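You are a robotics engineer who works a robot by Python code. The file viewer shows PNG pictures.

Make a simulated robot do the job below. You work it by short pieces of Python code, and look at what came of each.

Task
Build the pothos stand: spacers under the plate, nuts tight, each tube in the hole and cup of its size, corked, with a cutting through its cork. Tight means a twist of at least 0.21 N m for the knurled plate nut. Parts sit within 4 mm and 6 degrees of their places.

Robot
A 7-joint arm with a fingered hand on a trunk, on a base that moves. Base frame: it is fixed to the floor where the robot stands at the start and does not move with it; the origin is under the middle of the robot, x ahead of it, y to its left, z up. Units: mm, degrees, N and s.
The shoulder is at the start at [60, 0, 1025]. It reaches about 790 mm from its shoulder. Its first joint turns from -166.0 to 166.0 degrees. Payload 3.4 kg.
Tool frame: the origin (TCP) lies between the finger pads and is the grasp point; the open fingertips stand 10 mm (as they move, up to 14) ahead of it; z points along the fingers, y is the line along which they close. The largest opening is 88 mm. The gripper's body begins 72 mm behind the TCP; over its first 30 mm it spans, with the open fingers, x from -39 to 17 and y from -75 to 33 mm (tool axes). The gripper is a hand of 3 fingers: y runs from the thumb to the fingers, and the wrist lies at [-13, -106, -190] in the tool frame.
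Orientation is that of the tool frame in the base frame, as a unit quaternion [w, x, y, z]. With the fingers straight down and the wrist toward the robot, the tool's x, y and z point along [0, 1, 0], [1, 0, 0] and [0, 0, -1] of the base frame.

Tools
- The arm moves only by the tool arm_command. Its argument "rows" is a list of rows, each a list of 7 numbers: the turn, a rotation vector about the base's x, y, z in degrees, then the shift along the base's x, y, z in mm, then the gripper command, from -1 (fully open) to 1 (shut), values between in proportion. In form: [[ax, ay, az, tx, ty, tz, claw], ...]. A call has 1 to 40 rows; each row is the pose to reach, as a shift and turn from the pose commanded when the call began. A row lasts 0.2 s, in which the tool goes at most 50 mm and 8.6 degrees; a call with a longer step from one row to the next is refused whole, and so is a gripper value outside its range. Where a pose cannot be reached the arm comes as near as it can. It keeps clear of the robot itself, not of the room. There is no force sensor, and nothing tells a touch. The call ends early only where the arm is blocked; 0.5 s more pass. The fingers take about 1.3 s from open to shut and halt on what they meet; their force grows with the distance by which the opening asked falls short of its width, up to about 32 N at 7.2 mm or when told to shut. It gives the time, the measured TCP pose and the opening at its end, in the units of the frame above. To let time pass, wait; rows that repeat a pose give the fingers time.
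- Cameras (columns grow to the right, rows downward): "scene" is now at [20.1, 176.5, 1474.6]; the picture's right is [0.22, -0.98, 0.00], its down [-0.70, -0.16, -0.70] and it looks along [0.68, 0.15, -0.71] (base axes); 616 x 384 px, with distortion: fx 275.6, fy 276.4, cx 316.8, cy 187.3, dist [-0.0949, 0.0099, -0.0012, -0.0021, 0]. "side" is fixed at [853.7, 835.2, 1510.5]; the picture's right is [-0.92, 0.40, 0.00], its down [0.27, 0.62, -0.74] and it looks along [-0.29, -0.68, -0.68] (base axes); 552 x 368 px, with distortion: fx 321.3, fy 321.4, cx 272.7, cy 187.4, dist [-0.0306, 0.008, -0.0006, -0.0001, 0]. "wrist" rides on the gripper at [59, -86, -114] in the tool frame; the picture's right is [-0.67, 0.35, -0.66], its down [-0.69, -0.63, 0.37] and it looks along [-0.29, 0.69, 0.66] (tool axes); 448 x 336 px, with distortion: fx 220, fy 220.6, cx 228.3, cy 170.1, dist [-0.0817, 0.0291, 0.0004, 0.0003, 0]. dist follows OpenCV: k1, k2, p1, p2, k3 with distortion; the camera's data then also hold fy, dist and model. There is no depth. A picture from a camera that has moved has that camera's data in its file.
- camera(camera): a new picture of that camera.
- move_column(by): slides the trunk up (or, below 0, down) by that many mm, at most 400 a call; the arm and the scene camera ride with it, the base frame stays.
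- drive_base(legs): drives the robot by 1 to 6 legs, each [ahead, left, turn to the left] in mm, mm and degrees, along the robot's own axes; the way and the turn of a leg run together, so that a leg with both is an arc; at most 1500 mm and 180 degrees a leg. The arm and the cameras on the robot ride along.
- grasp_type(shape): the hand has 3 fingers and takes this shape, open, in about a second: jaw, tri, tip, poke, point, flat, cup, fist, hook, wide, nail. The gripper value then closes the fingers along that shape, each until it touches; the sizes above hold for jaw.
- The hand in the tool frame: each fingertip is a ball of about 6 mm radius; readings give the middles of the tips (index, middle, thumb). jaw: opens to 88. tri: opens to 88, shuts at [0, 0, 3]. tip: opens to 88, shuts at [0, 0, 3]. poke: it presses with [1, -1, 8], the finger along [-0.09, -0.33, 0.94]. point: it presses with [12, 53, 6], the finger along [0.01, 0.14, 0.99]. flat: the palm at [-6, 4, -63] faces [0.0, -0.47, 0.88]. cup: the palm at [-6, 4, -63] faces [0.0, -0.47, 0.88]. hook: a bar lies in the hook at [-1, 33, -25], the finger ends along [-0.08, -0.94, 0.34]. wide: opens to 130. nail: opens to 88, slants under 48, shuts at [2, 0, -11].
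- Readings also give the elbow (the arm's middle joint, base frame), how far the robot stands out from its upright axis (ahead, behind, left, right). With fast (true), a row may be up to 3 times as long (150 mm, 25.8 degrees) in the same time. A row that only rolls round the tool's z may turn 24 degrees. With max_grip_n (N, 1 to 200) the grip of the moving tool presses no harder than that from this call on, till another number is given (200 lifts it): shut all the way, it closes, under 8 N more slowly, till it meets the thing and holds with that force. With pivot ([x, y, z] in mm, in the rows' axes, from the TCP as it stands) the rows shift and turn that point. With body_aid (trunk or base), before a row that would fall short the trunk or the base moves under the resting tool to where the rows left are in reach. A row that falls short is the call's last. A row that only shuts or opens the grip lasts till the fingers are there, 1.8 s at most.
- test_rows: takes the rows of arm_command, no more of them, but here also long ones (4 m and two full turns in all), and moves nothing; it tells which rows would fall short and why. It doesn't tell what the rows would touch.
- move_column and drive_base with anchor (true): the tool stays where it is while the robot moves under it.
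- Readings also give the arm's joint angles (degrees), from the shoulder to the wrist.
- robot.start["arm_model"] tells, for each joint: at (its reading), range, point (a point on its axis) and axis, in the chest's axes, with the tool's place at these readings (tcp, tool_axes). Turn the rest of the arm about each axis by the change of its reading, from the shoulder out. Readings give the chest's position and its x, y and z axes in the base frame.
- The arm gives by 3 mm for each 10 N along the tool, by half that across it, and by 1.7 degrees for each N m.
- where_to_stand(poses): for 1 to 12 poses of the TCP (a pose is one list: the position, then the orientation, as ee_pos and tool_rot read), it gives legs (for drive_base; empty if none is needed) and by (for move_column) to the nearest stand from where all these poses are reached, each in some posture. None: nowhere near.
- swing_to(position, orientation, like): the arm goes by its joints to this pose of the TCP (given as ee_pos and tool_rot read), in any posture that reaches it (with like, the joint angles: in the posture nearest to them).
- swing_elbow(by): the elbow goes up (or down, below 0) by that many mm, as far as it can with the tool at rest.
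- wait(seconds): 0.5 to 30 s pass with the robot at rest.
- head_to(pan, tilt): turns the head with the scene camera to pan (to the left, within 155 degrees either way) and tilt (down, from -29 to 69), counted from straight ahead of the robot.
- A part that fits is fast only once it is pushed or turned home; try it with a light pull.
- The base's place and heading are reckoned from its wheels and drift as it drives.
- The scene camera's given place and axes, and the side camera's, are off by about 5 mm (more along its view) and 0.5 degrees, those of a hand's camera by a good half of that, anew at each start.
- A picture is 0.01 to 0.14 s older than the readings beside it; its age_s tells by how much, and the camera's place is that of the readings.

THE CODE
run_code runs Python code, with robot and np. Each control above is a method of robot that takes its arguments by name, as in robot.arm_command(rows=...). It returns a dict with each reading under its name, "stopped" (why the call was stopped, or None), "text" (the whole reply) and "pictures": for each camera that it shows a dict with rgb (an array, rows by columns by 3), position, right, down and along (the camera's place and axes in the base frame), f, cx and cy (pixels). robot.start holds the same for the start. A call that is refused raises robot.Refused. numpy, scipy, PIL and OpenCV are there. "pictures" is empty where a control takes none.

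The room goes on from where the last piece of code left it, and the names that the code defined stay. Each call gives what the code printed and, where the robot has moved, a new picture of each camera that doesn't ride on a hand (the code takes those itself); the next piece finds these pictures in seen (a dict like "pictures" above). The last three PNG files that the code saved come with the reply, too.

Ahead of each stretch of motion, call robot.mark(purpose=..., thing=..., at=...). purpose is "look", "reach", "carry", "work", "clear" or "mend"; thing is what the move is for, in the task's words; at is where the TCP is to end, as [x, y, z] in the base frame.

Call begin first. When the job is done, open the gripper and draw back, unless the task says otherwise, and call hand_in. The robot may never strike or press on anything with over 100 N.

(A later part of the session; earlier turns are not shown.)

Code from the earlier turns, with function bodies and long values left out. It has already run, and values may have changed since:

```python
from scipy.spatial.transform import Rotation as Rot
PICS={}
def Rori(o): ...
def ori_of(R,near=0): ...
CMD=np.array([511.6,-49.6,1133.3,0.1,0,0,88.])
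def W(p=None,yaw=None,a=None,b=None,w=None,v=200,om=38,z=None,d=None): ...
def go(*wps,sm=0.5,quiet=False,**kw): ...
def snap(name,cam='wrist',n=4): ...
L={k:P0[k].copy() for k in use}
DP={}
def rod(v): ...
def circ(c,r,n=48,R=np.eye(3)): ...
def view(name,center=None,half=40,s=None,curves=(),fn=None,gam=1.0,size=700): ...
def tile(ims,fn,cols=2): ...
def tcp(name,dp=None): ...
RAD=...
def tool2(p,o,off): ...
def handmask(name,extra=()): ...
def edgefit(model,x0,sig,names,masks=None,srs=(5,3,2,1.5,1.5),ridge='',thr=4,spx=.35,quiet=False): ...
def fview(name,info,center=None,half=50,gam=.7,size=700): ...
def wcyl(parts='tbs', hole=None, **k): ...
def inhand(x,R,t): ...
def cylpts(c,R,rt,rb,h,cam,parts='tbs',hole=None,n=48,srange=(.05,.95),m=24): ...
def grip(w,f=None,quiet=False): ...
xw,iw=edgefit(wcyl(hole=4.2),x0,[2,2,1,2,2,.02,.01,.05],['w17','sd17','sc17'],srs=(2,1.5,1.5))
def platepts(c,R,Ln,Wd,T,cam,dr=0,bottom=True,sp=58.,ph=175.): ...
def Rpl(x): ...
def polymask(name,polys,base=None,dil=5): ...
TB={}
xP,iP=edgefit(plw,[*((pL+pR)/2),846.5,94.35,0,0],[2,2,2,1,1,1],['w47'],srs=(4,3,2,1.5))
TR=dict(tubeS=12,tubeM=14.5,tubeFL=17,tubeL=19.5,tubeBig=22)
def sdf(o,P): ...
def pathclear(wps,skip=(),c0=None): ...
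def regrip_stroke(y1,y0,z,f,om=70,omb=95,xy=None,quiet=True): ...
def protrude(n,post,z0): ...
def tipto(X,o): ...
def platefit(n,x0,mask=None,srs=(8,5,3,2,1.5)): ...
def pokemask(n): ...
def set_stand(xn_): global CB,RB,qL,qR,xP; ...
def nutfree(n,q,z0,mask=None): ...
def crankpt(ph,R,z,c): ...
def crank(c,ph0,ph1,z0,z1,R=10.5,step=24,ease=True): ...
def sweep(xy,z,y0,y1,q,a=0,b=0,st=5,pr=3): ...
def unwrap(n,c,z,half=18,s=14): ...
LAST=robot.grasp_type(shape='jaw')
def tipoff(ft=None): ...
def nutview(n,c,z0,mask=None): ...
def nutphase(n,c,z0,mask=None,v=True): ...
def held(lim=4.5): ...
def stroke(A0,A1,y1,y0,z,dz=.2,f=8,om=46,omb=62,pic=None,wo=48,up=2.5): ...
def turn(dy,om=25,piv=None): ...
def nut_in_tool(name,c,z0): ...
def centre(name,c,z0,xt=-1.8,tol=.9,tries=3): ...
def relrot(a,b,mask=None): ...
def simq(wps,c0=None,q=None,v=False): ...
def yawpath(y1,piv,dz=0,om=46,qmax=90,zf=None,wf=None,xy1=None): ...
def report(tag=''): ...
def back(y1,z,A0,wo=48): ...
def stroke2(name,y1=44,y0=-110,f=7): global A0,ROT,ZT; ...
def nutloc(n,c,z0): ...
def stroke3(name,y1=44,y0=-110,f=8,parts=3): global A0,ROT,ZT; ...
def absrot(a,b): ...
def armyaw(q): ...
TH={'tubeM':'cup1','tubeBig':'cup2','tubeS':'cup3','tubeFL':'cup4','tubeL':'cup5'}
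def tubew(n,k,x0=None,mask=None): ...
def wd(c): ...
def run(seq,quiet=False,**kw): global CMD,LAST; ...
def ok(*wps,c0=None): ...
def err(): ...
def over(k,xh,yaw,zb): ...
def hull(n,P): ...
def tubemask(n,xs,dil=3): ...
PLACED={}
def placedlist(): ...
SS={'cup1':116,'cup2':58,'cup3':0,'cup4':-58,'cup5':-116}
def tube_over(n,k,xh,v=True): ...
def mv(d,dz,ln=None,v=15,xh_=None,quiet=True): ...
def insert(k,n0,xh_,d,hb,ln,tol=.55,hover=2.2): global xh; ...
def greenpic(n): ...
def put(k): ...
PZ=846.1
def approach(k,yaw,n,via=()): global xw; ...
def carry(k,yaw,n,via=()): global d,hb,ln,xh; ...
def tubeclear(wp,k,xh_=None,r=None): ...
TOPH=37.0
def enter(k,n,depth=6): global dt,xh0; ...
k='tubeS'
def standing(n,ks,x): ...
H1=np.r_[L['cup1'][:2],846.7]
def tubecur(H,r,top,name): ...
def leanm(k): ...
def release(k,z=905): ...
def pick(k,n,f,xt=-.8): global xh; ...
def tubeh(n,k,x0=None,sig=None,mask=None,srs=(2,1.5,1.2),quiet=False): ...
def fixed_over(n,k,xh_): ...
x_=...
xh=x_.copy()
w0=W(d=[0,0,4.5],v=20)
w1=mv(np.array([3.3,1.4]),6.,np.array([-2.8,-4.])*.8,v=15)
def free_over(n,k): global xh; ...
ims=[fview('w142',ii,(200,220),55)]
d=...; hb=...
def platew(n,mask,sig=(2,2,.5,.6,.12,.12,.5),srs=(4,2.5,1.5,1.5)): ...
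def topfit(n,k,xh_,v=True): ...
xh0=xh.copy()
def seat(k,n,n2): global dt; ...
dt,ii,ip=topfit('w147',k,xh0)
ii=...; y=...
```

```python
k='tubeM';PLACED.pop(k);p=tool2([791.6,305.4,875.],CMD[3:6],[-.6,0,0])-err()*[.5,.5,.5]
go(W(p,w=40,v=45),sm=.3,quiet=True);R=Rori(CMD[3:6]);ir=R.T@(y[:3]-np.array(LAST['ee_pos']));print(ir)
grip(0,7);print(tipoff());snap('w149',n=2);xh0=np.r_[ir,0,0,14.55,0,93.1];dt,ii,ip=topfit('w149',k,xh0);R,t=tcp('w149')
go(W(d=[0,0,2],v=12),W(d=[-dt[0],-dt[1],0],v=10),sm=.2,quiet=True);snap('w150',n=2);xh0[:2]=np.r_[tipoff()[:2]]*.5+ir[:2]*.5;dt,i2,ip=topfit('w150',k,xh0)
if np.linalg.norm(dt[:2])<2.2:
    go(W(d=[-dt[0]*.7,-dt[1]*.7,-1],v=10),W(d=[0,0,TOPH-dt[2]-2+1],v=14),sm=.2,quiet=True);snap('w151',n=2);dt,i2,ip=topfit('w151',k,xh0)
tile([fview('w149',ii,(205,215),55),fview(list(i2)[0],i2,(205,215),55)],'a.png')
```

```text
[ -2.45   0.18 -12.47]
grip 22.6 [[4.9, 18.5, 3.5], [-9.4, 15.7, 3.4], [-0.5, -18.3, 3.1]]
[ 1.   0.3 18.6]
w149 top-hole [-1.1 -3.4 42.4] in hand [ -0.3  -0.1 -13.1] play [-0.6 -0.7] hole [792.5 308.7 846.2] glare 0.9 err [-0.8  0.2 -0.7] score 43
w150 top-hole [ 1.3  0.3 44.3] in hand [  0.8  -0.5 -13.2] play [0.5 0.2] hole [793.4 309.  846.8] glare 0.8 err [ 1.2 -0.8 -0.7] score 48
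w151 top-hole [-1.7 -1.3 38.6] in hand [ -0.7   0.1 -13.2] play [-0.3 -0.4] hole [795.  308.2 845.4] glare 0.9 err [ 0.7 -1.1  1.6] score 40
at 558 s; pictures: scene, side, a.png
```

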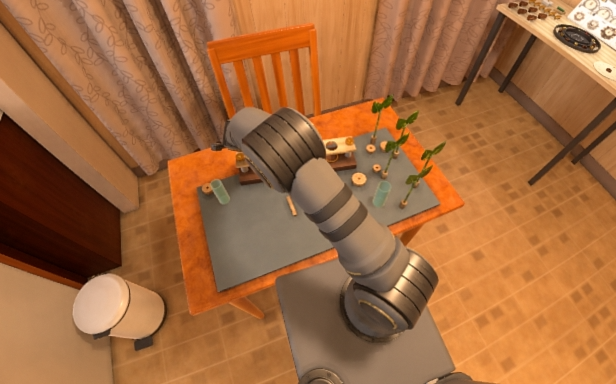

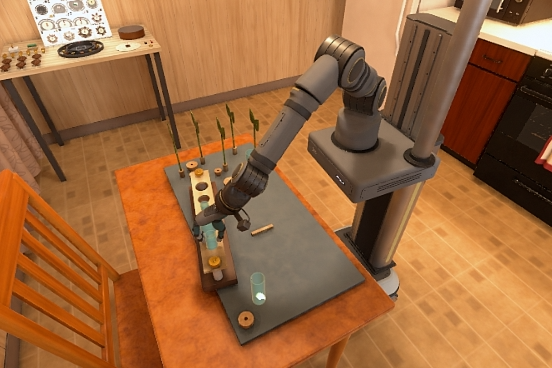

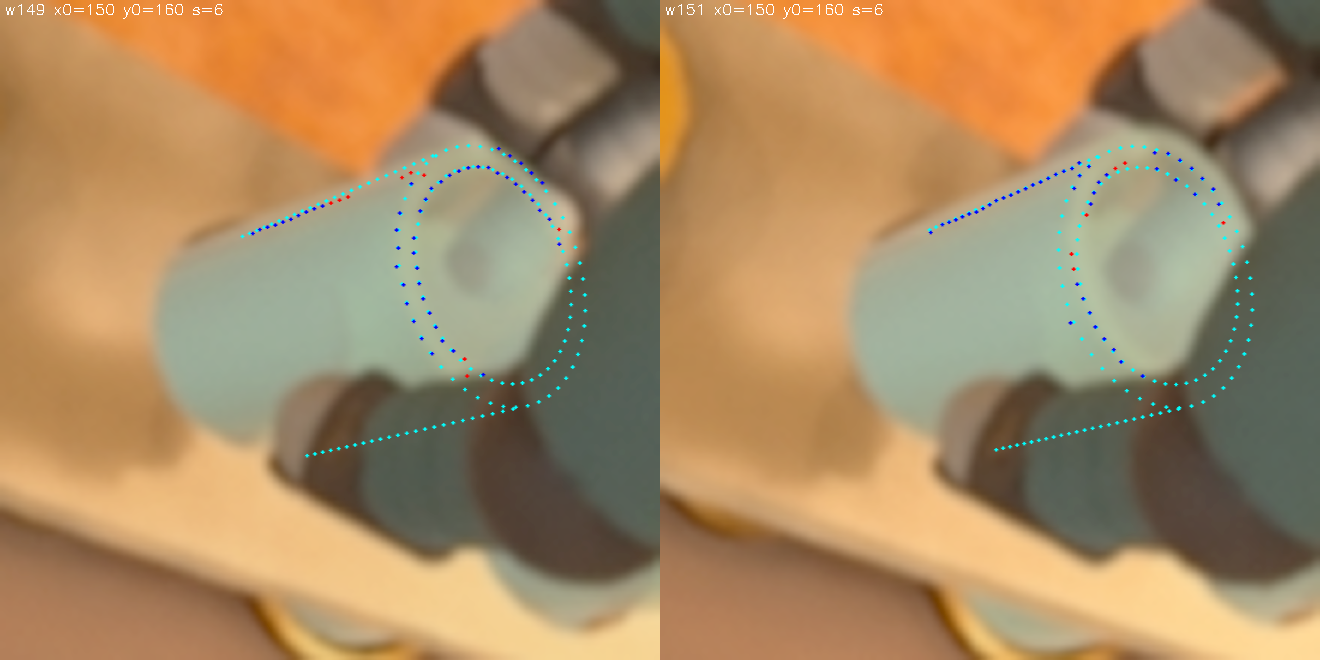

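```python
snap('sd151','side',n=4)
# cups relative to the plate, from pictures that show both
for n,ks,pl in(('w130',['cup1','cup3'],['tubeBig']),('w122',['cup3','cup4','cup5'],[]),('w121',['cup4','cup5'],[])):
    DP.pop(n,None);mk=tubemask(n,[(np.r_[L[TH[kk]][:2],888],np.eye(3),TR[kk]+2,100) for kk in pl]) if pl else handmask(n)
    x,ip=platew(n,mk);Rp=Rpl(x);pm=polymask(n,[hull(n,np.array([x[:3]+Rp@[a*191,b*29.5,c] for a in(-1,1) for b in(-1,1) for c in(0,-8)]))] if n!='w121' else [],base=mk,dil=3)
    for kk in ks:
        H=x[:3]+Rp[:,0]*SS[kk]
        def m(y,nn,cam):
            th=np.arange(64)*2*np.pi/64;dd=np.c_[np.cos(th),np.sin(th),0*th];return y[:3]+y[3]*dd,np.cross([0,0,1],dd),np.array(['r']*64)
        y,ii=edgefit(m,[*H[:2],H[2]-53.6,RAD[kk]],[1.5,1.5,.3,.3],[n],masks={n:pm},srs=(3,2,1.5),ridge='r',quiet=True);print(n,kk,'cup-hole',(y[:3]-H).round(1),'R %.1f'%y[3],len(ii[n]['e']),'plate',x.round(1))
x_,ii=tubeh('w151',k,np.r_[-.5,-.3,-16.5,0,0,14.55,0,40],sig=[1.2,1.2,1,2.5,2.5,.05,.01,.1],mask=polymask('w151',[np.array([(175,195),(197,195),(203,240),(175,240)])]));R,t=tcp('w151');c,Rt=inhand(x_,R,t);print(c,np.degrees(Rt[:2,2]))
tile([fview('w151',ii,(205,215),55),view('sd151',H1+[0,0,15],18,curves=[circ(H1+[0,0,41],14.5),circ(H1,15.1)])],'a.png')
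```

```text
w130 cup1 cup-hole [ -0.3  -0.6 -53.6] R 16.8 46 plate [778.6 195.9 845.3  82.2  -0.   -0.    0. ]
w130 cup3 cup-hole [  0.2  -0.7 -53.6] R 14.4 47 plate [778.6 195.9 845.3  82.2  -0.   -0.    0. ]
w122 cup3 cup-hole [  0.7  -0.3 -53.6] R 14.5 64 plate [777.8 194.9 846.2  82.1  -0.1   0.1   0.3]
w122 cup4 cup-hole [  0.9  -0.3 -53.6] R 19.5 64 plate [777.8 194.9 846.2  82.1  -0.1   0.1   0.3]
w122 cup5 cup-hole [  0.9  -0.4 -53.6] R 21.9 64 plate [777.8 194.9 846.2  82.1  -0.1   0.1   0.3]
w121 cup4 cup-hole [  0.9  -0.9 -53.6] R 19.6 24 plate [777.4 194.4 845.   82.2  -0.   -0.1  -0.1]
w121 cup5 cup-hole [  0.8  -0.4 -53.6] R 22.0 44 plate [777.4 194.4 845.   82.2  -0.   -0.1  -0.1]
in hand [  0.8   0.1 -16.3  -0.2   2.6  14.6   0.   40. ] score 55
[794.01 308.28 887.18] [-1.36 -2.28]
at 558 s; pictures: a.png
```

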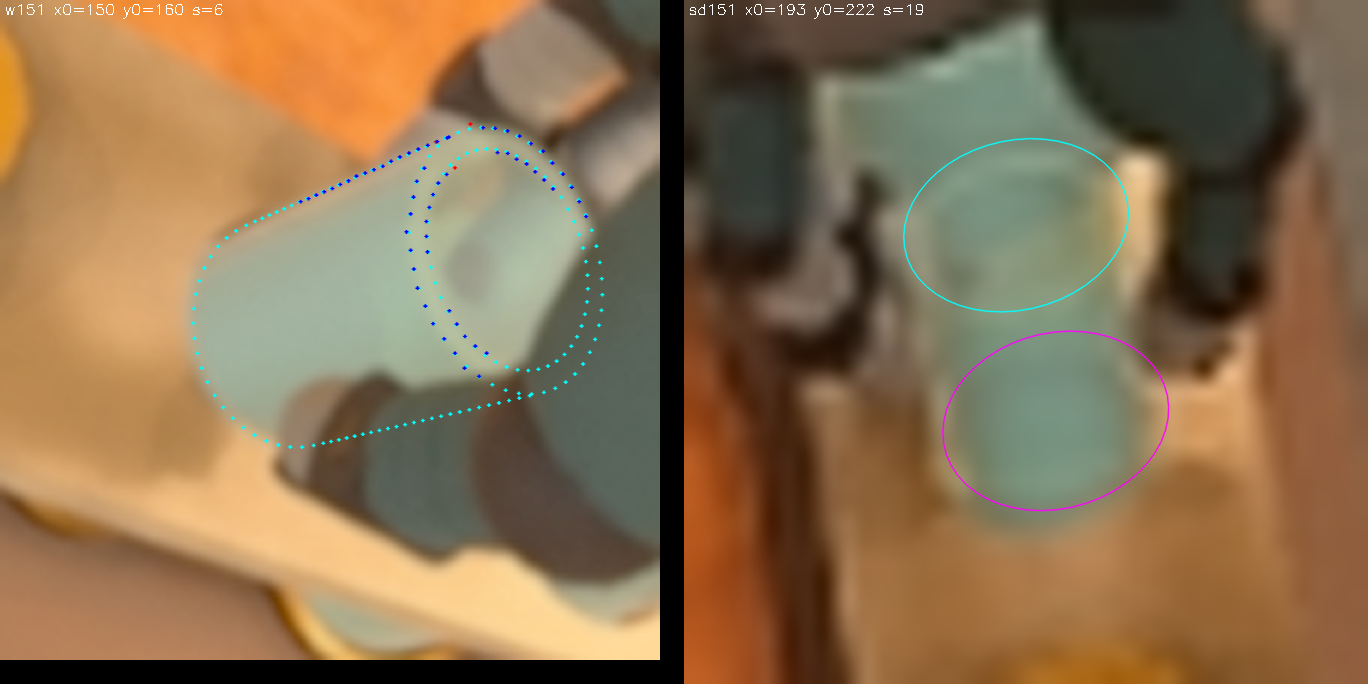

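```python
def aboutH(Hp,dln,d):
    """turn the hand about the point Hp so that the held axis leans by dln more, and shift it by d"""
    Q=rod([-dln[1],dln[0],0]);o=ori_of(Q@Rori(CMD[3:6]),CMD[3]);o[0]=CMD[3];return W(Hp+Q@(CMD[:3]-Hp)+d,*o,v=12,om=8)
mkh=lambda n:polymask(n,[np.array([(175,195),(197,195),(203,240),(175,240)])])
def leanfit(n,k,x0):
    R,t=tcp(n);c,Rt=inhand(x0,R,t);H0=np.r_[L[TH[k]][:2],PZ];x,ip=platew(n,tubemask(n,[(c,Rt,TR[k]+1.5,c[2]-PZ)]+placedlist()));H=x[:3]+Rpl(x)[:,0]*SS[TH[k]]
    x0=x0.copy();x0[7]=c[2]-H[2];x_,ii=tubeh(n,k,x0,sig=[1.2,1.2,1,2.5,2.5,.05,.01,.05],quiet=True);c,Rt=inhand(x_,R,t);u=Rt[:,2];ax_=c-u*(c[2]-H[2]+4);foot=c-u*94
    print(n,'top-hole',(c-H).round(1),'axis at plate',(ax_-H)[:2].round(1),'foot',(foot-H)[:2].round(1),'lean',np.degrees(u[:2]).round(1),'hole',H.round(1),'in hand',x_[:5].round(1),'err',(np.array(PICS[n]['ee_pos'])-PICS[n]['cmd'][:3]).round(1))
    return x_,c-H,(ax_-H)[:2],np.degrees(u[:2]),ii
xl,dt,da,ln,ii=leanfit('w151',k,x_)
Hp=np.r_[794.5,308.5,842.]-err()
go(W(d=[0,0,4],v=15),aboutH(Hp,np.array([.3,.7])-ln,[-.8,0,5.5]),sm=.2,quiet=True);snap('w152',n=2);snap('sd152','side',n=3)
xl,dt,da,ln,ii=leanfit('w152',k,xl)
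tile([fview('w152',ii,(205,215),55),view('sd152',H1+[0,0,15],18,curves=[circ(H1+[0,0,43],14.5),circ(H1,15.1)])],'a.png')
```

```text
w151 top-hole [-0.5 -0.5 41. ] axis at plate [0.8 0.9] foot [2.3 2.5] lean [-1.7 -1.8] hole [795.1 308.2 845.4] in hand [  0.5   0.8 -15.5  -0.7   2.3] err [ 0.7 -1.1  1.6]
w152 top-hole [ 1.8  2.1 40.3] axis at plate [ 0.8 -0.1] foot [-0.2 -2.6] lean [1.2 2.9] hole [793.2 308.7 845.8] in hand [  1.4   1.2 -14.   -1.   -0. ] err [-0.1 -0.5 -2.8]
at 560 s; pictures: scene, side, a.png
```

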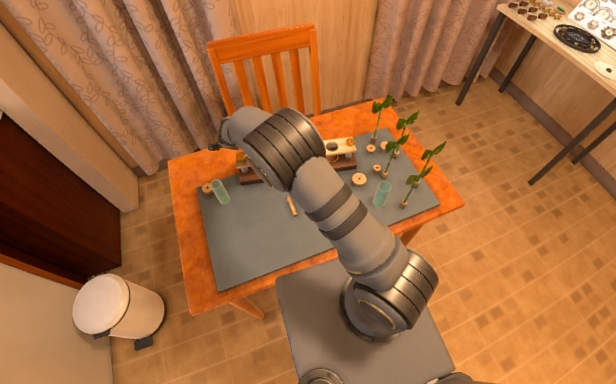

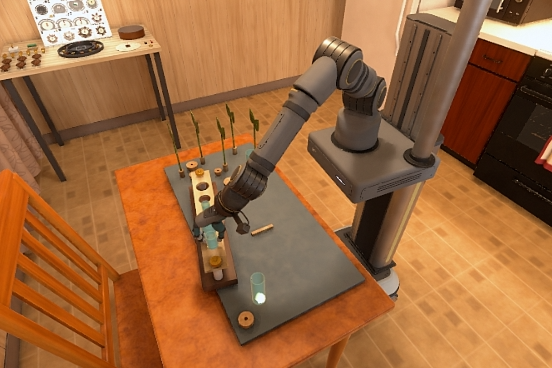

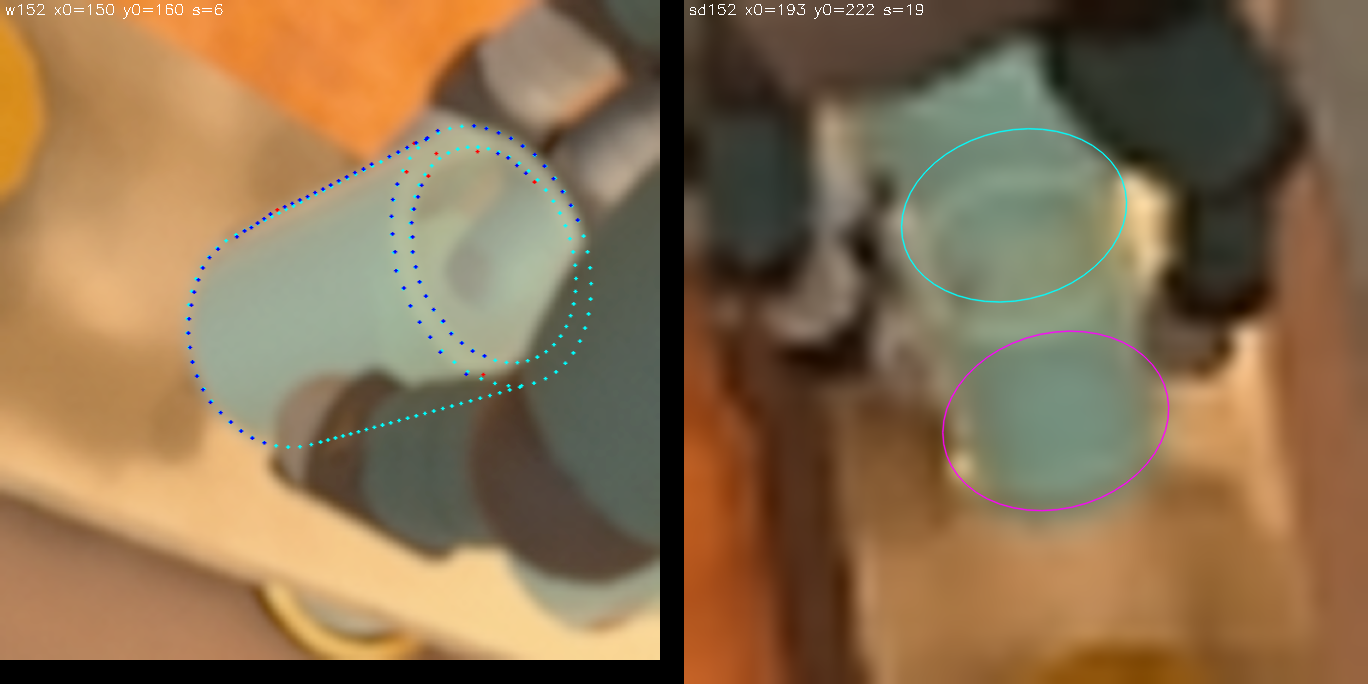

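```python
Hp=np.r_[793.2,308.7,842.]-err();w1=aboutH(Hp,np.array([-.5,-1.5]),[-.3,0,0]);w2=dict(w1);w2['p']=w1['p']+[0,0,-6.5]
go(w1,w2,sm=.2,quiet=True);snap('w153',n=2);xl,dt,da,ln,ii=leanfit('w153',k,xl)
tile([fview('w153',ii,(205,215),55),view('w153',(205,235),55)],'a.png')
```

```text
w153 top-hole [ 0.7  1.4 37.9] axis at plate [-0.6  1.8] foot [-2.3  2.2] lean [ 1.9 -0.4] hole [794.1 308.3 846.1] in hand [  2.1   0.4 -15.5   1.1   1. ] err [ 1.1 -1.6  0.4]
at 561 s; pictures: scene, side, a.png
```

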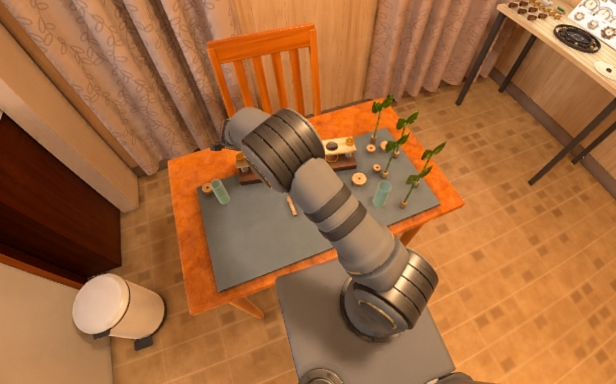

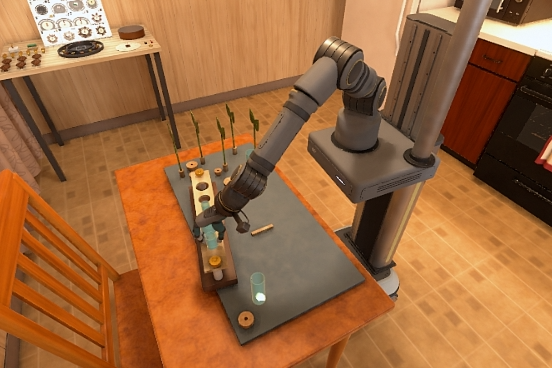

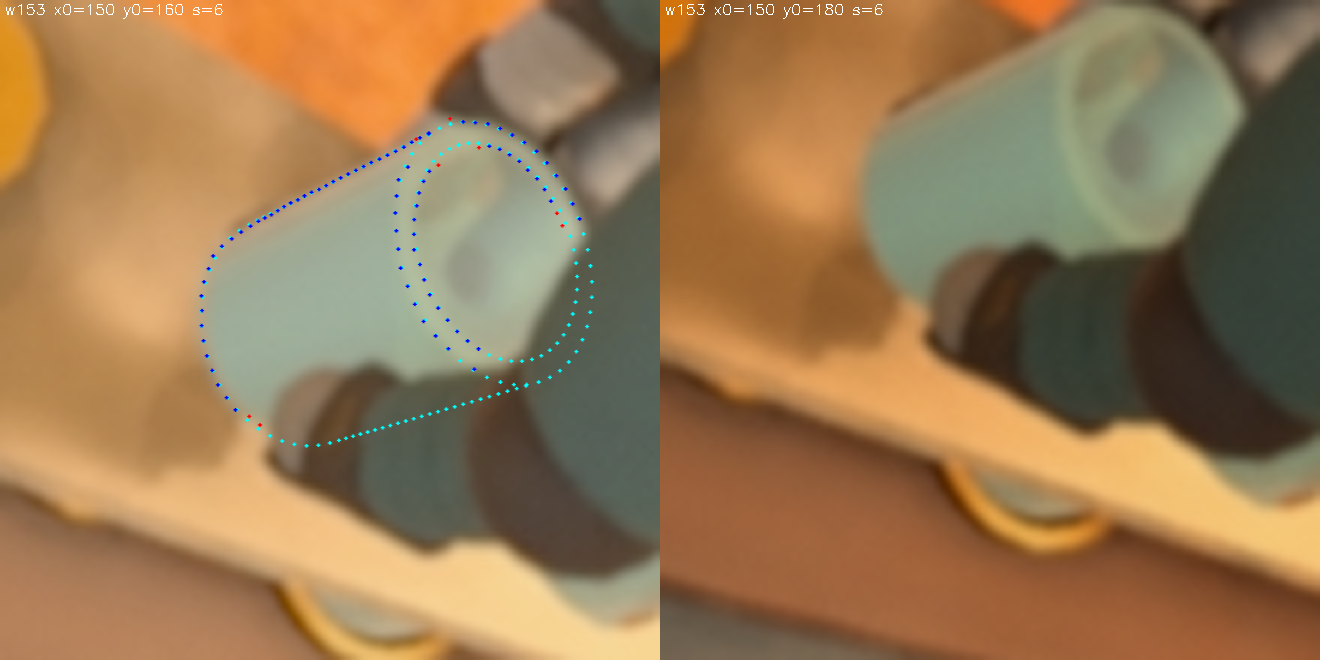

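```python
run(release(k,z=906));snap('w154',n=3);snap('sd154','side',n=3);n='w154'
def standfit(n,k,z=37.5,mask=None):
    x,ip=platew(n,tubemask(n,placedlist()));H=x[:3]+Rpl(x)[:,0]*SS[TH[k]]
    def m(y,nn,cam):
        Hm=H+[y[3],y[4],-4];u=y[:3]-Hm;Rr=Rot.align_vectors([u],[[0,0,1]])[0].as_matrix();a=cylpts(y[:3],Rr,TR[k],TR[k],np.linalg.norm(u)-4,cam,'ts',srange=(.05,.9));b=cylpts(y[:3],Rr,TR[k]-2.45,TR[k]-2.45,1,cam,'t');return [np.concatenate(z) for z in zip(a,b)]
    best=None
    for dd in([0,0,0],[0,0,2],[0,0,4],[2,0,0],[-2,0,0],[0,2,0],[0,-2,0],[-2,-3,3],[2,3,3]):
        y,ii=edgefit(m,np.r_[H+[0,0,z]+dd,0,0],[1.5,1.5,1.5,.4,.4],[n],masks={n:mask or handmask(n)},srs=(1.5,1.2),thr=3,quiet=True);sc=np.exp(-.5*(ii[n]['e']/.4)**2).sum()
        if best is None or sc>best[0]:best=(sc,y,ii)
    print(n,k,'top-hole',(best[1][:3]-H).round(1),'score %.0f'%best[0],'hole',H.round(1));return best[1][:3]-H,best[2]
dt,ii=standfit(n,k)
tile([fview(n,ii,(200,222),55),view('sd154',H1+[0,0,15],18,curves=[circ(H1+[0,0,37.5],14.5),circ(H1,15.1)])],'a.png')
```

```text
open 40.6
pos [792.2 309.7 905.1] err [-0.21  0.1  -0.9 ] ori [-25.16  -0.06   0.1 ] w 40.6 q [-33.9, 41.2, -12.6, 90.0, 139.8, -31.2, -97.4] stop None
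w154 tubeM top-hole [ 0.5  0.  36.1] score 63 hole [793.6 309.4 846.7]
at 564 s; pictures: scene, side, a.png
```

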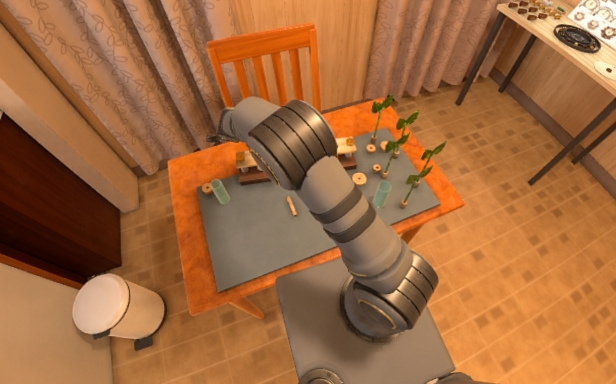

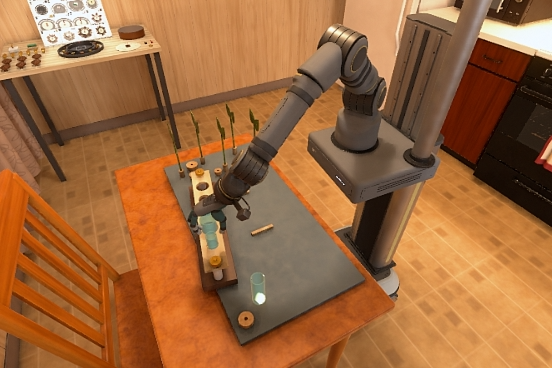

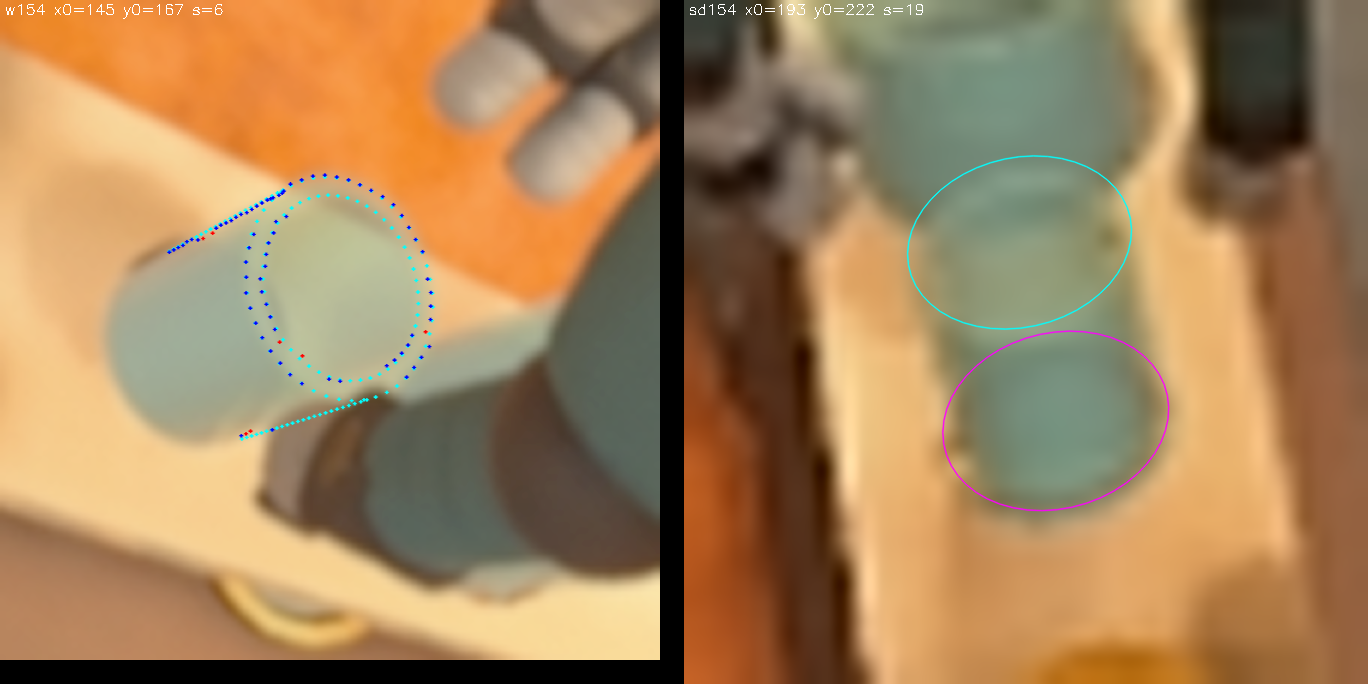

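```python
TOPH=36.5
def tubew(n,k,x0=None,mask=None):
    x0=np.r_[TB[k][:2],855,0,0,TR[k],0,93] if x0 is None else x0
    x,ii=edgefit(wcyl('usb'),x0,[3,3,.8,.01,.01,.3,.01,.7],[n],masks={n:mask or handmask(n)},srs=(4,2.5,1.5),thr=3,quiet=True)
    def m(x,nn,cam):
        a=wcyl('tsb')(x,nn,cam);b=cylpts(x[:3],np.eye(3),x[5]-2.45,x[5]-2.45,1,cam,'t');return [np.concatenate(z) for z in zip(a,b)]
    return edgefit(m,x,[2,2,.8,.01,.01,.2,.01,.5],[n],masks={n:mask or handmask(n)},srs=(1.5,1.2),thr=3)
k='tubeFL';ii=approach(k,-15,'w155');i0=fview('w155',ii,(190,225),70)
assert abs(xw[5]-17)<.5 and np.linalg.norm(xw[:2]-TB[k][:2])<3
i1=pick(k,'w156',8,xt=0.)
ih,ip=carry(k,-32,'w157',via=[W([CMD[0]-15,CMD[1]-30,930],v=140),W([700,330,950],yaw=-22,v=200),W([705,150,950],yaw=-32,v=200)])
tile([i0,fview('w156',i1,(195,222),70),fview('w157',ih,(185,225),70)],'a.png')
```

```text
((9.7, 'tubeMin', 5), array([777., 342., 904., -22.,   0.,   0.,  44.])) (array([-50.,  47., -11.,  86., 136., -35., -87.]), 16, np.float64(0.0))
pos [724.6 453.4 871. ] err [-1.18  0.36 -1.  ] ori [-15.2   0.2   0.3] w 48.9 q [-51.0, 47.2, -11.8, 86.6, 137.4, -34.1, -87.3] stop None
fit [725.52 452.89 855.07   0.    -0.    17.02   0.    92.79] sd [0.28 0.32 0.54 0.01 0.01 0.08 0.01 0.39] {'w155': (138, 0.13)}
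tube in tool: reading [  0.6  -0.5 -14.7] picture [  0.9  -0.8 -14. ]
grip 26.0 [[6.0, 18.8, 3.3], [-10.0, 18.1, 2.8], [-0.5, -22.4, 2.5]]
[-1.1 -1.2 21.2]
[[5.2, 18.3, 3.7], [-8.5, 18.2, 2.8], [0.1, -22.3, 2.6]] [-1.5 -1.5 20.9]
in hand [  1.6  -0.7 -13.9   0.4  -1.6  17.1   0.   92.9] score 88
((60.5, 'tubeSin', 6), array([770., 135., 938., -32.,  -0.,   2.,   0.])) (array([ -20.,   27.,  -20.,  108.,  142.,  -19., -110.]), 31, np.float64(0.0)) (11.6, 'plate', array([770., 135., 938.]))
pos [768.4 134.3 936.8] err [-1.43 -0.49 -0.95] ori [-32.01  -0.37   1.37] w 25.6 q [-18.7, 26.8, -18.2, 107.7, 141.0, -19.2, -109.1] stop None
[[5.2, 18.3, 3.7], [-8.9, 16.6, 3.4], [-0.3, -22.0, 2.5]] [ 0.4 -1.6 20.4]
w157 hole [770.6 136.9 846.4] plate [778.5 194.4 846.4  82.2   0.    0.    0.4] 88 | off [-1.92 -1.68] bottom over plate 12.3 lean [0.2 0.4] in hand [  2.   -0.9 -14.2   0.3  -1.8]
at 573 s; pictures: scene, side, a.png
```

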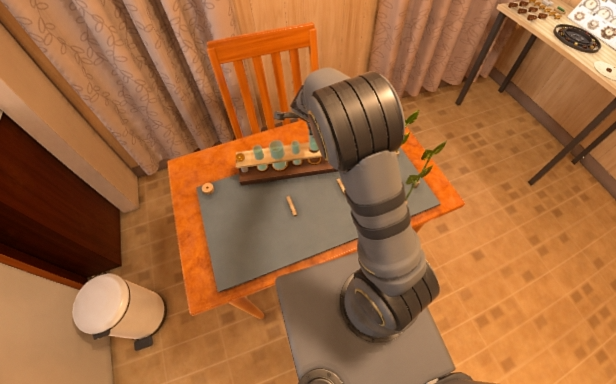

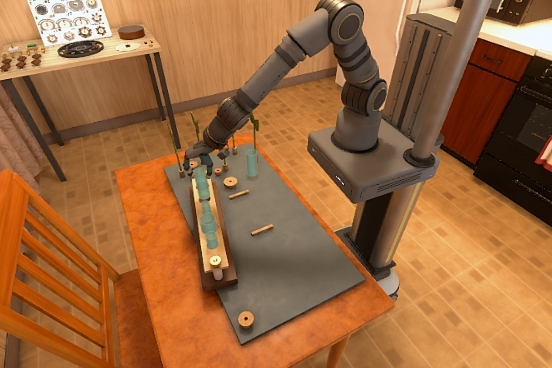

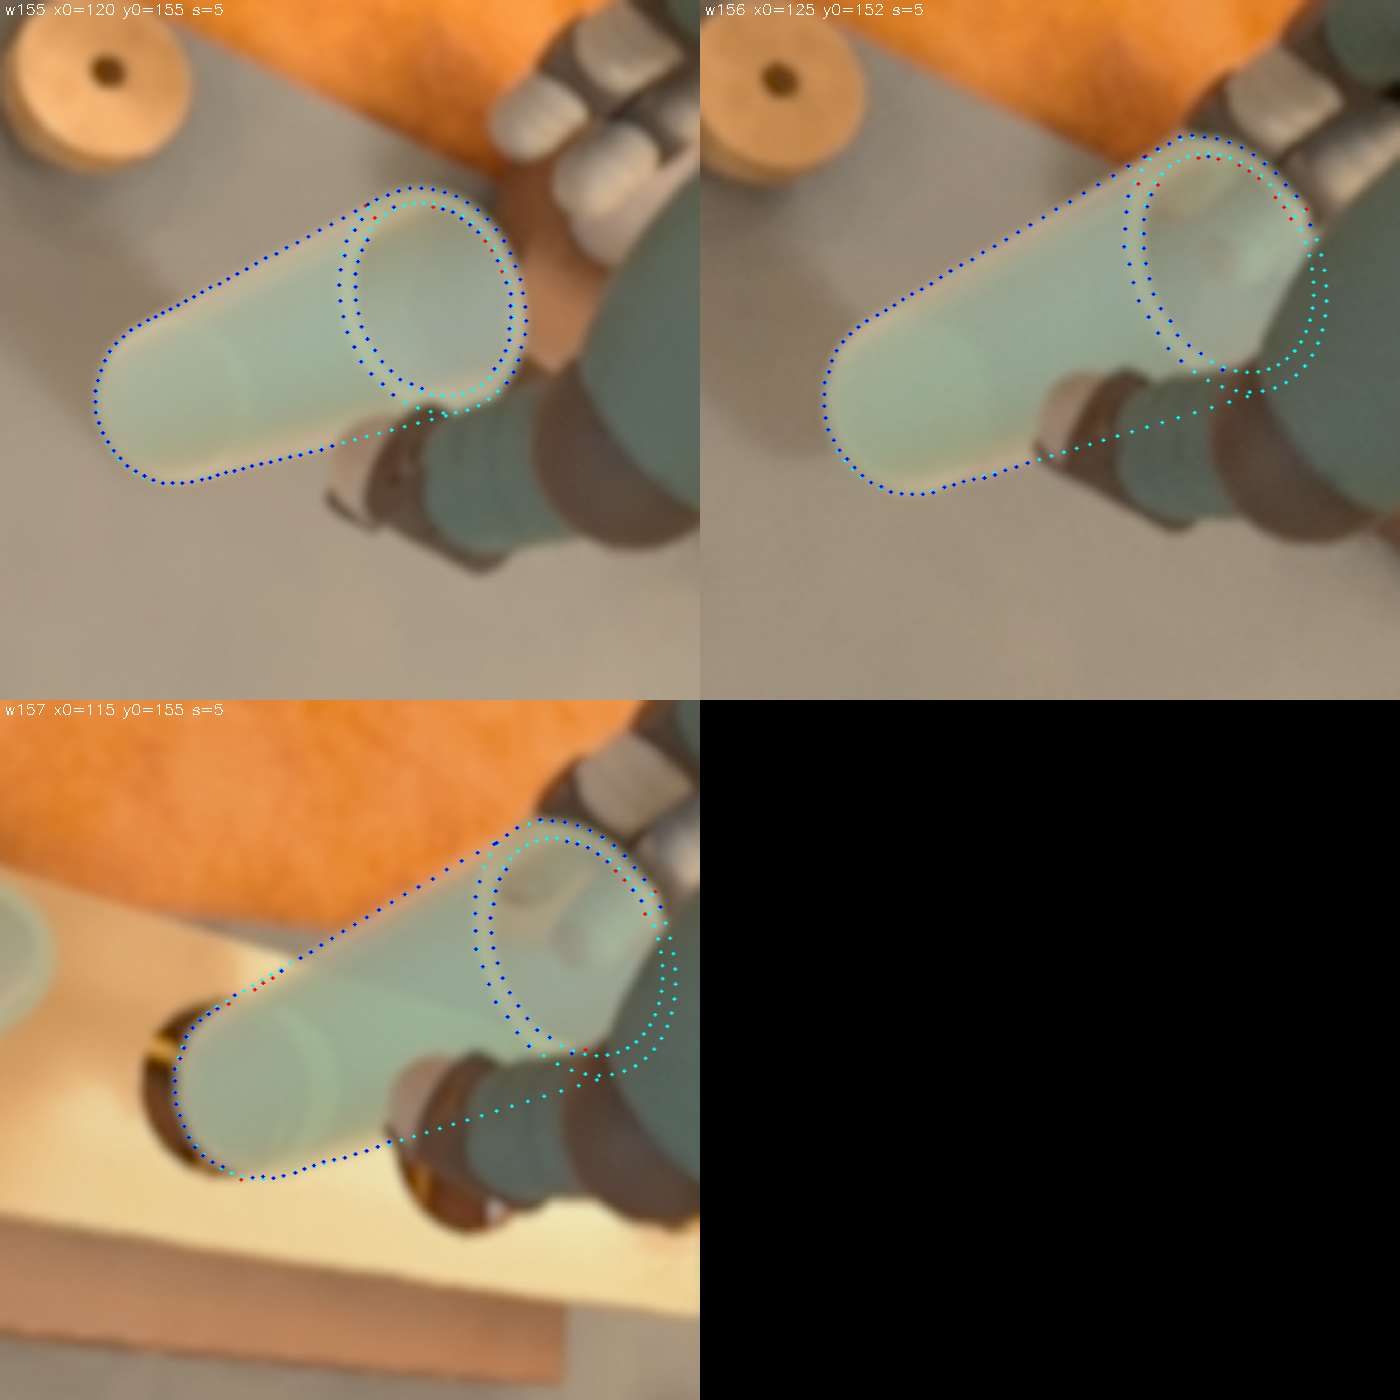

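```python
def align_enter(k,n0):
    global d,hb,ln,xh0
    ims=[]
    for i in range(3):
        if np.linalg.norm(d)<1.1 and hb<9:break
        go(mv(d*.75,min(0,6.5-hb),ln if i==0 else None,v=18),sm=.2,quiet=True);n=f'{n0}_{i}';d,hb,ln,ii=free_over(n,k);ims=[fview(n,ii,(200,220),55)]
    if np.linalg.norm(d)>1.6:tile(ims,'a.png');raise RuntimeError('not aligned')
    xh0=xh.copy();go(mv(d*.6,2-hb,v=16),mv(d*.6,-hb-7,v=16),sm=.2,quiet=True);n=n0+'_in';snap(n,n=2);dt,ii,ip=topfit(n,k,xh0);ims.append(fview(n,ii,(200,220),55));tile(ims,'a.png');return dt
dt=align_enter(k,'w158')
```

```text
in hand [  2.1  -1.3 -14.1   0.1  -2.7  16.9  -0.   93. ] score 79
[-0.5 -1.7 20.1]
w158_0 hole [770.3 137.5 846.5] off [-1.1 -2.1  6. ] lean [0.4 0.7]
in hand [  2.4  -0.8 -14.    0.5  -2.8  16.9  -0.   93.1] score 82
[-0.5 -1.5 19.9]
w158_1 hole [769.6 137.2 846.3] off [-0.3 -0.7  5.4] lean [0.8 0.6]
w158_in top-hole [ 2.2  0.7 86.5] in hand [  2.6  -1.1 -14. ] play [0.7 0.3] hole [770.6 136.8 845.9] glare 0.4 err [ 0.5 -2.3 -1.6] score 56
at 576 s; pictures: scene, side, a.png
```

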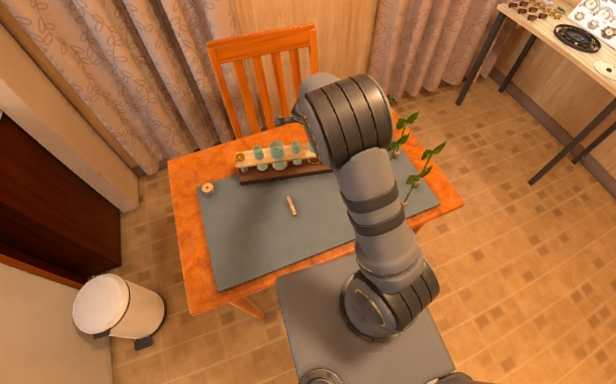

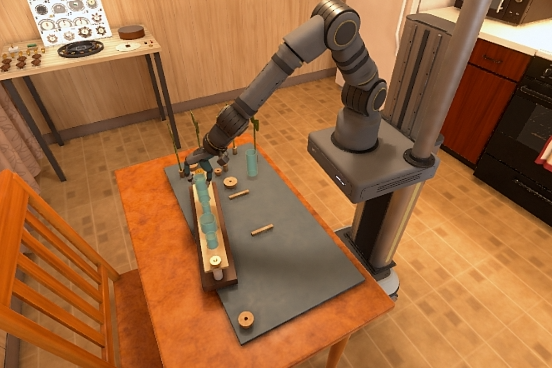

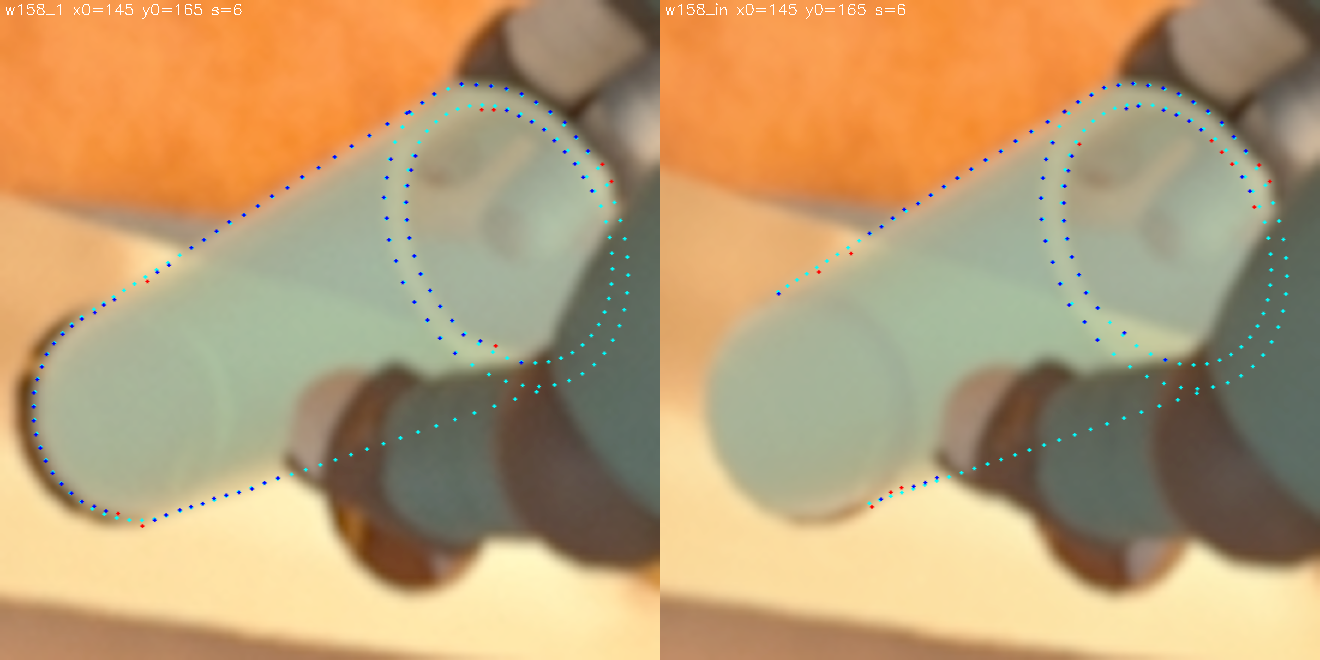

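```python
CUPOFF={'cup4':np.array([.9,-.5]),'cup5':np.array([.9,-.4])}
def seat2(k,n0,dt):
    global xl
    co=CUPOFF[TH[k]];Hp=np.r_[L[TH[k]][:2],842.]-err();ln=np.degrees(dt[:2]*.75/dt[2]);want=-np.degrees(co*.6/50)
    w1=aboutH(Hp,want-ln,[-.2*dt[0],-.2*dt[1],0]);w1['p']=w1['p']+[0,0,-10];w1['v']=25;w2=dict(w1);w2['p']=w1['p']+[0,0,TOPH+8.5-dt[2]+10];w2['v']=42
    go(w1,w2,sm=.3,quiet=True);snap(n0+'a',n=2);xl,dt,da,ln,i1=leanfit(n0+'a',k,xh0)
    Hp=np.r_[L[TH[k]][:2],842.]-err();w1=aboutH(Hp,(want-ln)*.6,[-.5*(da[0]-co[0]*.4),-.5*(da[1]-co[1]*.4),-1.5]);w2=dict(w1);w2['p']=w1['p']+[0,0,TOPH-dt[2]-2.5+1.5];w2['v']=16
    go(w1,w2,sm=.2,quiet=True);snap(n0+'b',n=2);xl,dt,da,ln,i2=leanfit(n0+'b',k,xl);tile([fview(n0+'a',i1,(205,215),55),fview(n0+'b',i2,(205,215),55)],'a.png');return dt
dt=seat2(k,'w159',dt)
if dt[2]<38.5:
    run(release(k,z=906));snap('w160',n=3);dt,ii=standfit('w160',k);tile([fview('w160',ii,(200,222),55)],'b.png',1)
```

```text
w159a top-hole [-1.   1.2 45.1] axis at plate [0.3 0.3] foot [ 1.5 -0.5] lean [-1.5  1. ] hole [770.6 137.7 846.1] in hand [  2.4  -1.3 -14.2  -0.3  -3.2] err [ 1.  -0.3 -1.5]
w159b top-hole [-0.5  1.3 38.1] axis at plate [-0.5  1.5] foot [-0.5  1.8] lean [-0.  -0.3] hole [769.8 137.4 846.1] in hand [  2.8  -1.5 -15.8   1.4  -2.8] err [ 0.4 -0.7  1.2]
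open 46.3
pos [770.8 134.1 903.3] err [ 1.12 -2.78 -2.7 ] ori [-32.1    0.06  -0.1 ] w 46.7 q [-19.1, 32.4, -18.2, 106.4, 135.0, -17.3, -101.6] stop None
w160 tubeFL top-hole [ 0.1  0.4 36.6] score 63 hole [769.8 136.9 846.5]
at 582 s; pictures: scene, side, a.png, b.png
```

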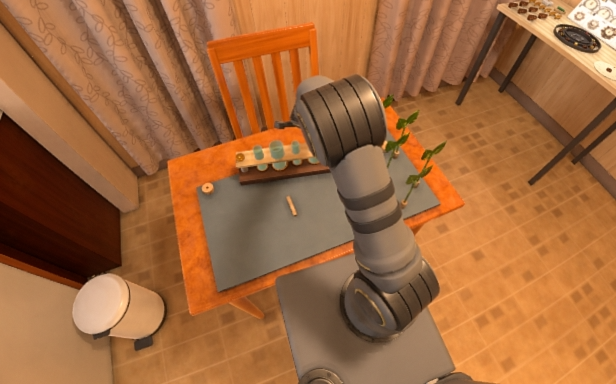

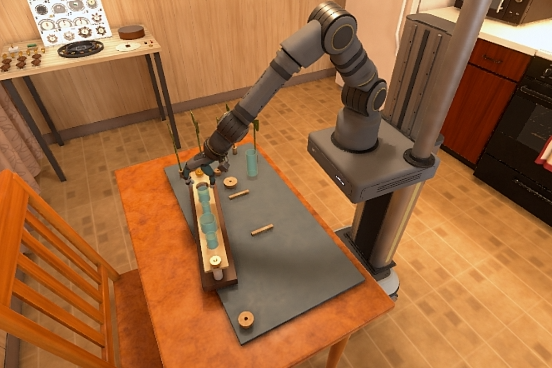

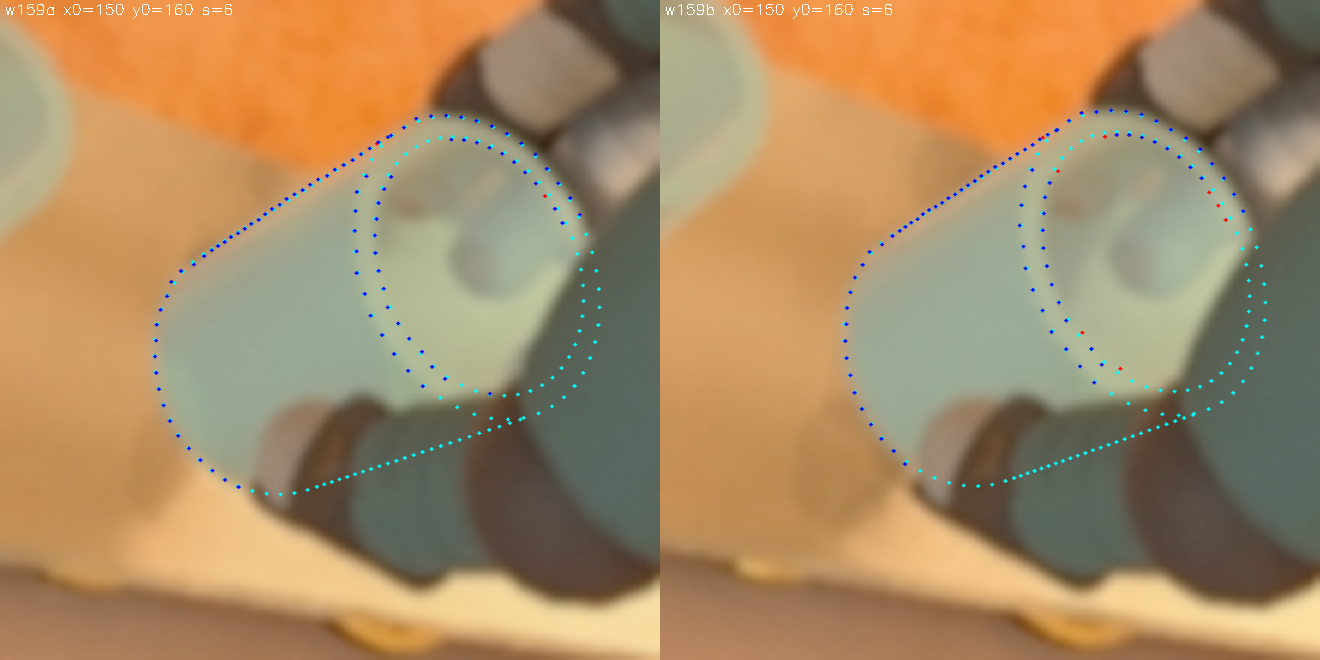

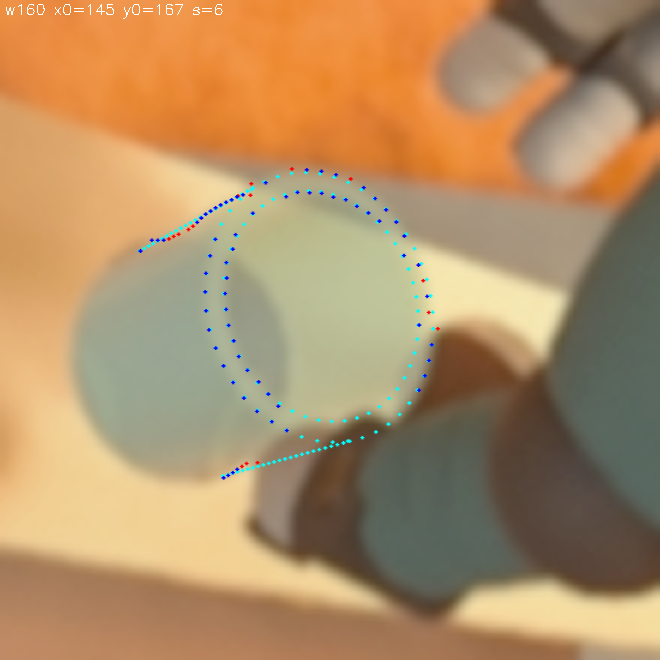

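```python
k='tubeL';TB[k][5]=19.5
ii=approach(k,-74,'w161',via=[W([690,90,906],yaw=-58,w=54,v=150),W([600,20,900],yaw=-74,v=150)]);i0=fview('w161',ii,(190,225),70)
tile([i0,view('w161',(224,168),165)],'b.png')
assert abs(xw[5]-19.5)<.6 and np.linalg.norm(xw[:2]-TB[k][:2])<3.5
i1=pick(k,'w162',9,xt=-.5)
ih,ip=carry(k,-42,'w163',via=[W([CMD[0]+15,CMD[1]+22,905],v=110),W([680,70,948],yaw=-60,v=170)])
tile([fview('w162',i1,(195,222),70),fview('w163',ih,(185,225),70)],'a.png')
```

```text
((11.5, 'c3l', 3), array([621.,  36., 902., -70.,   0.,   0.,  54.])) (array([-37.,  27., -53., 141., 112., -13., -50.]), 34, np.float64(0.0))
pos [565.9 -13.2 870.1] err [-0.88  0.08 -1.9 ] ori [-74.26   0.1    0.13] w 53.6 q [-38.7, 29.0, -55.1, 140.4, 117.3, -10.7, -54.3] stop None
fit [566.49 -13.08 855.02  -0.    -0.    19.36   0.    92.88] sd [0.13 0.39 0.52 0.01 0.01 0.08 0.01 0.39] {'w161': (139, 0.12)}
tube in tool: reading [ -1.   -1.  -15.1] picture [ -0.2  -0.5 -14.8]
grip 30.3 [[4.8, 22.4, 2.7], [-10.0, 20.2, 2.8], [-0.2, -23.0, 2.3]]
[ 0.6 -0.1 22.9]
[[4.8, 22.4, 2.7], [-9.8, 21.3, 3.3], [-0.2, -23.0, 2.3]] [-0.9  0.  23.1]
in hand [  0.7  -0.4 -15.2   0.1  -0.5  19.4   0.   93. ] score 88
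((14.8, 'c1l', 10), array([568., -12., 869., -74.,   0.,   0.,   0.])) (array([ -19.,   28.,  -25.,  107.,  146.,  -21., -109.]), 45, np.float64(0.0)) (11.9, 'plate', array([762.,  78., 937.]))
pos [763.   75.6 935.2] err [ 1.15 -2.51 -1.42] ori [-42.2    0.02   0.51] w 31.0 q [-16.4, 28.7, -22.5, 106.1, 144.8, -21.7, -108.7] stop None
[[4.8, 22.4, 2.7], [-9.4, 20.5, 3.7], [-0.2, -23.0, 2.3]] [ 0.6 -0.1 22.9]
w163 hole [762.7  79.7 846.3] plate [778.6 194.6 846.2  82.1  -0.    0.    0.2] 63 | off [ 0.74 -1.41] bottom over plate 11.4 lean [-0.5 -1.3] in hand [  0.1  -0.2 -15.1   0.4   0.8]
at 592 s; pictures: scene, side, b.png, a.png
```

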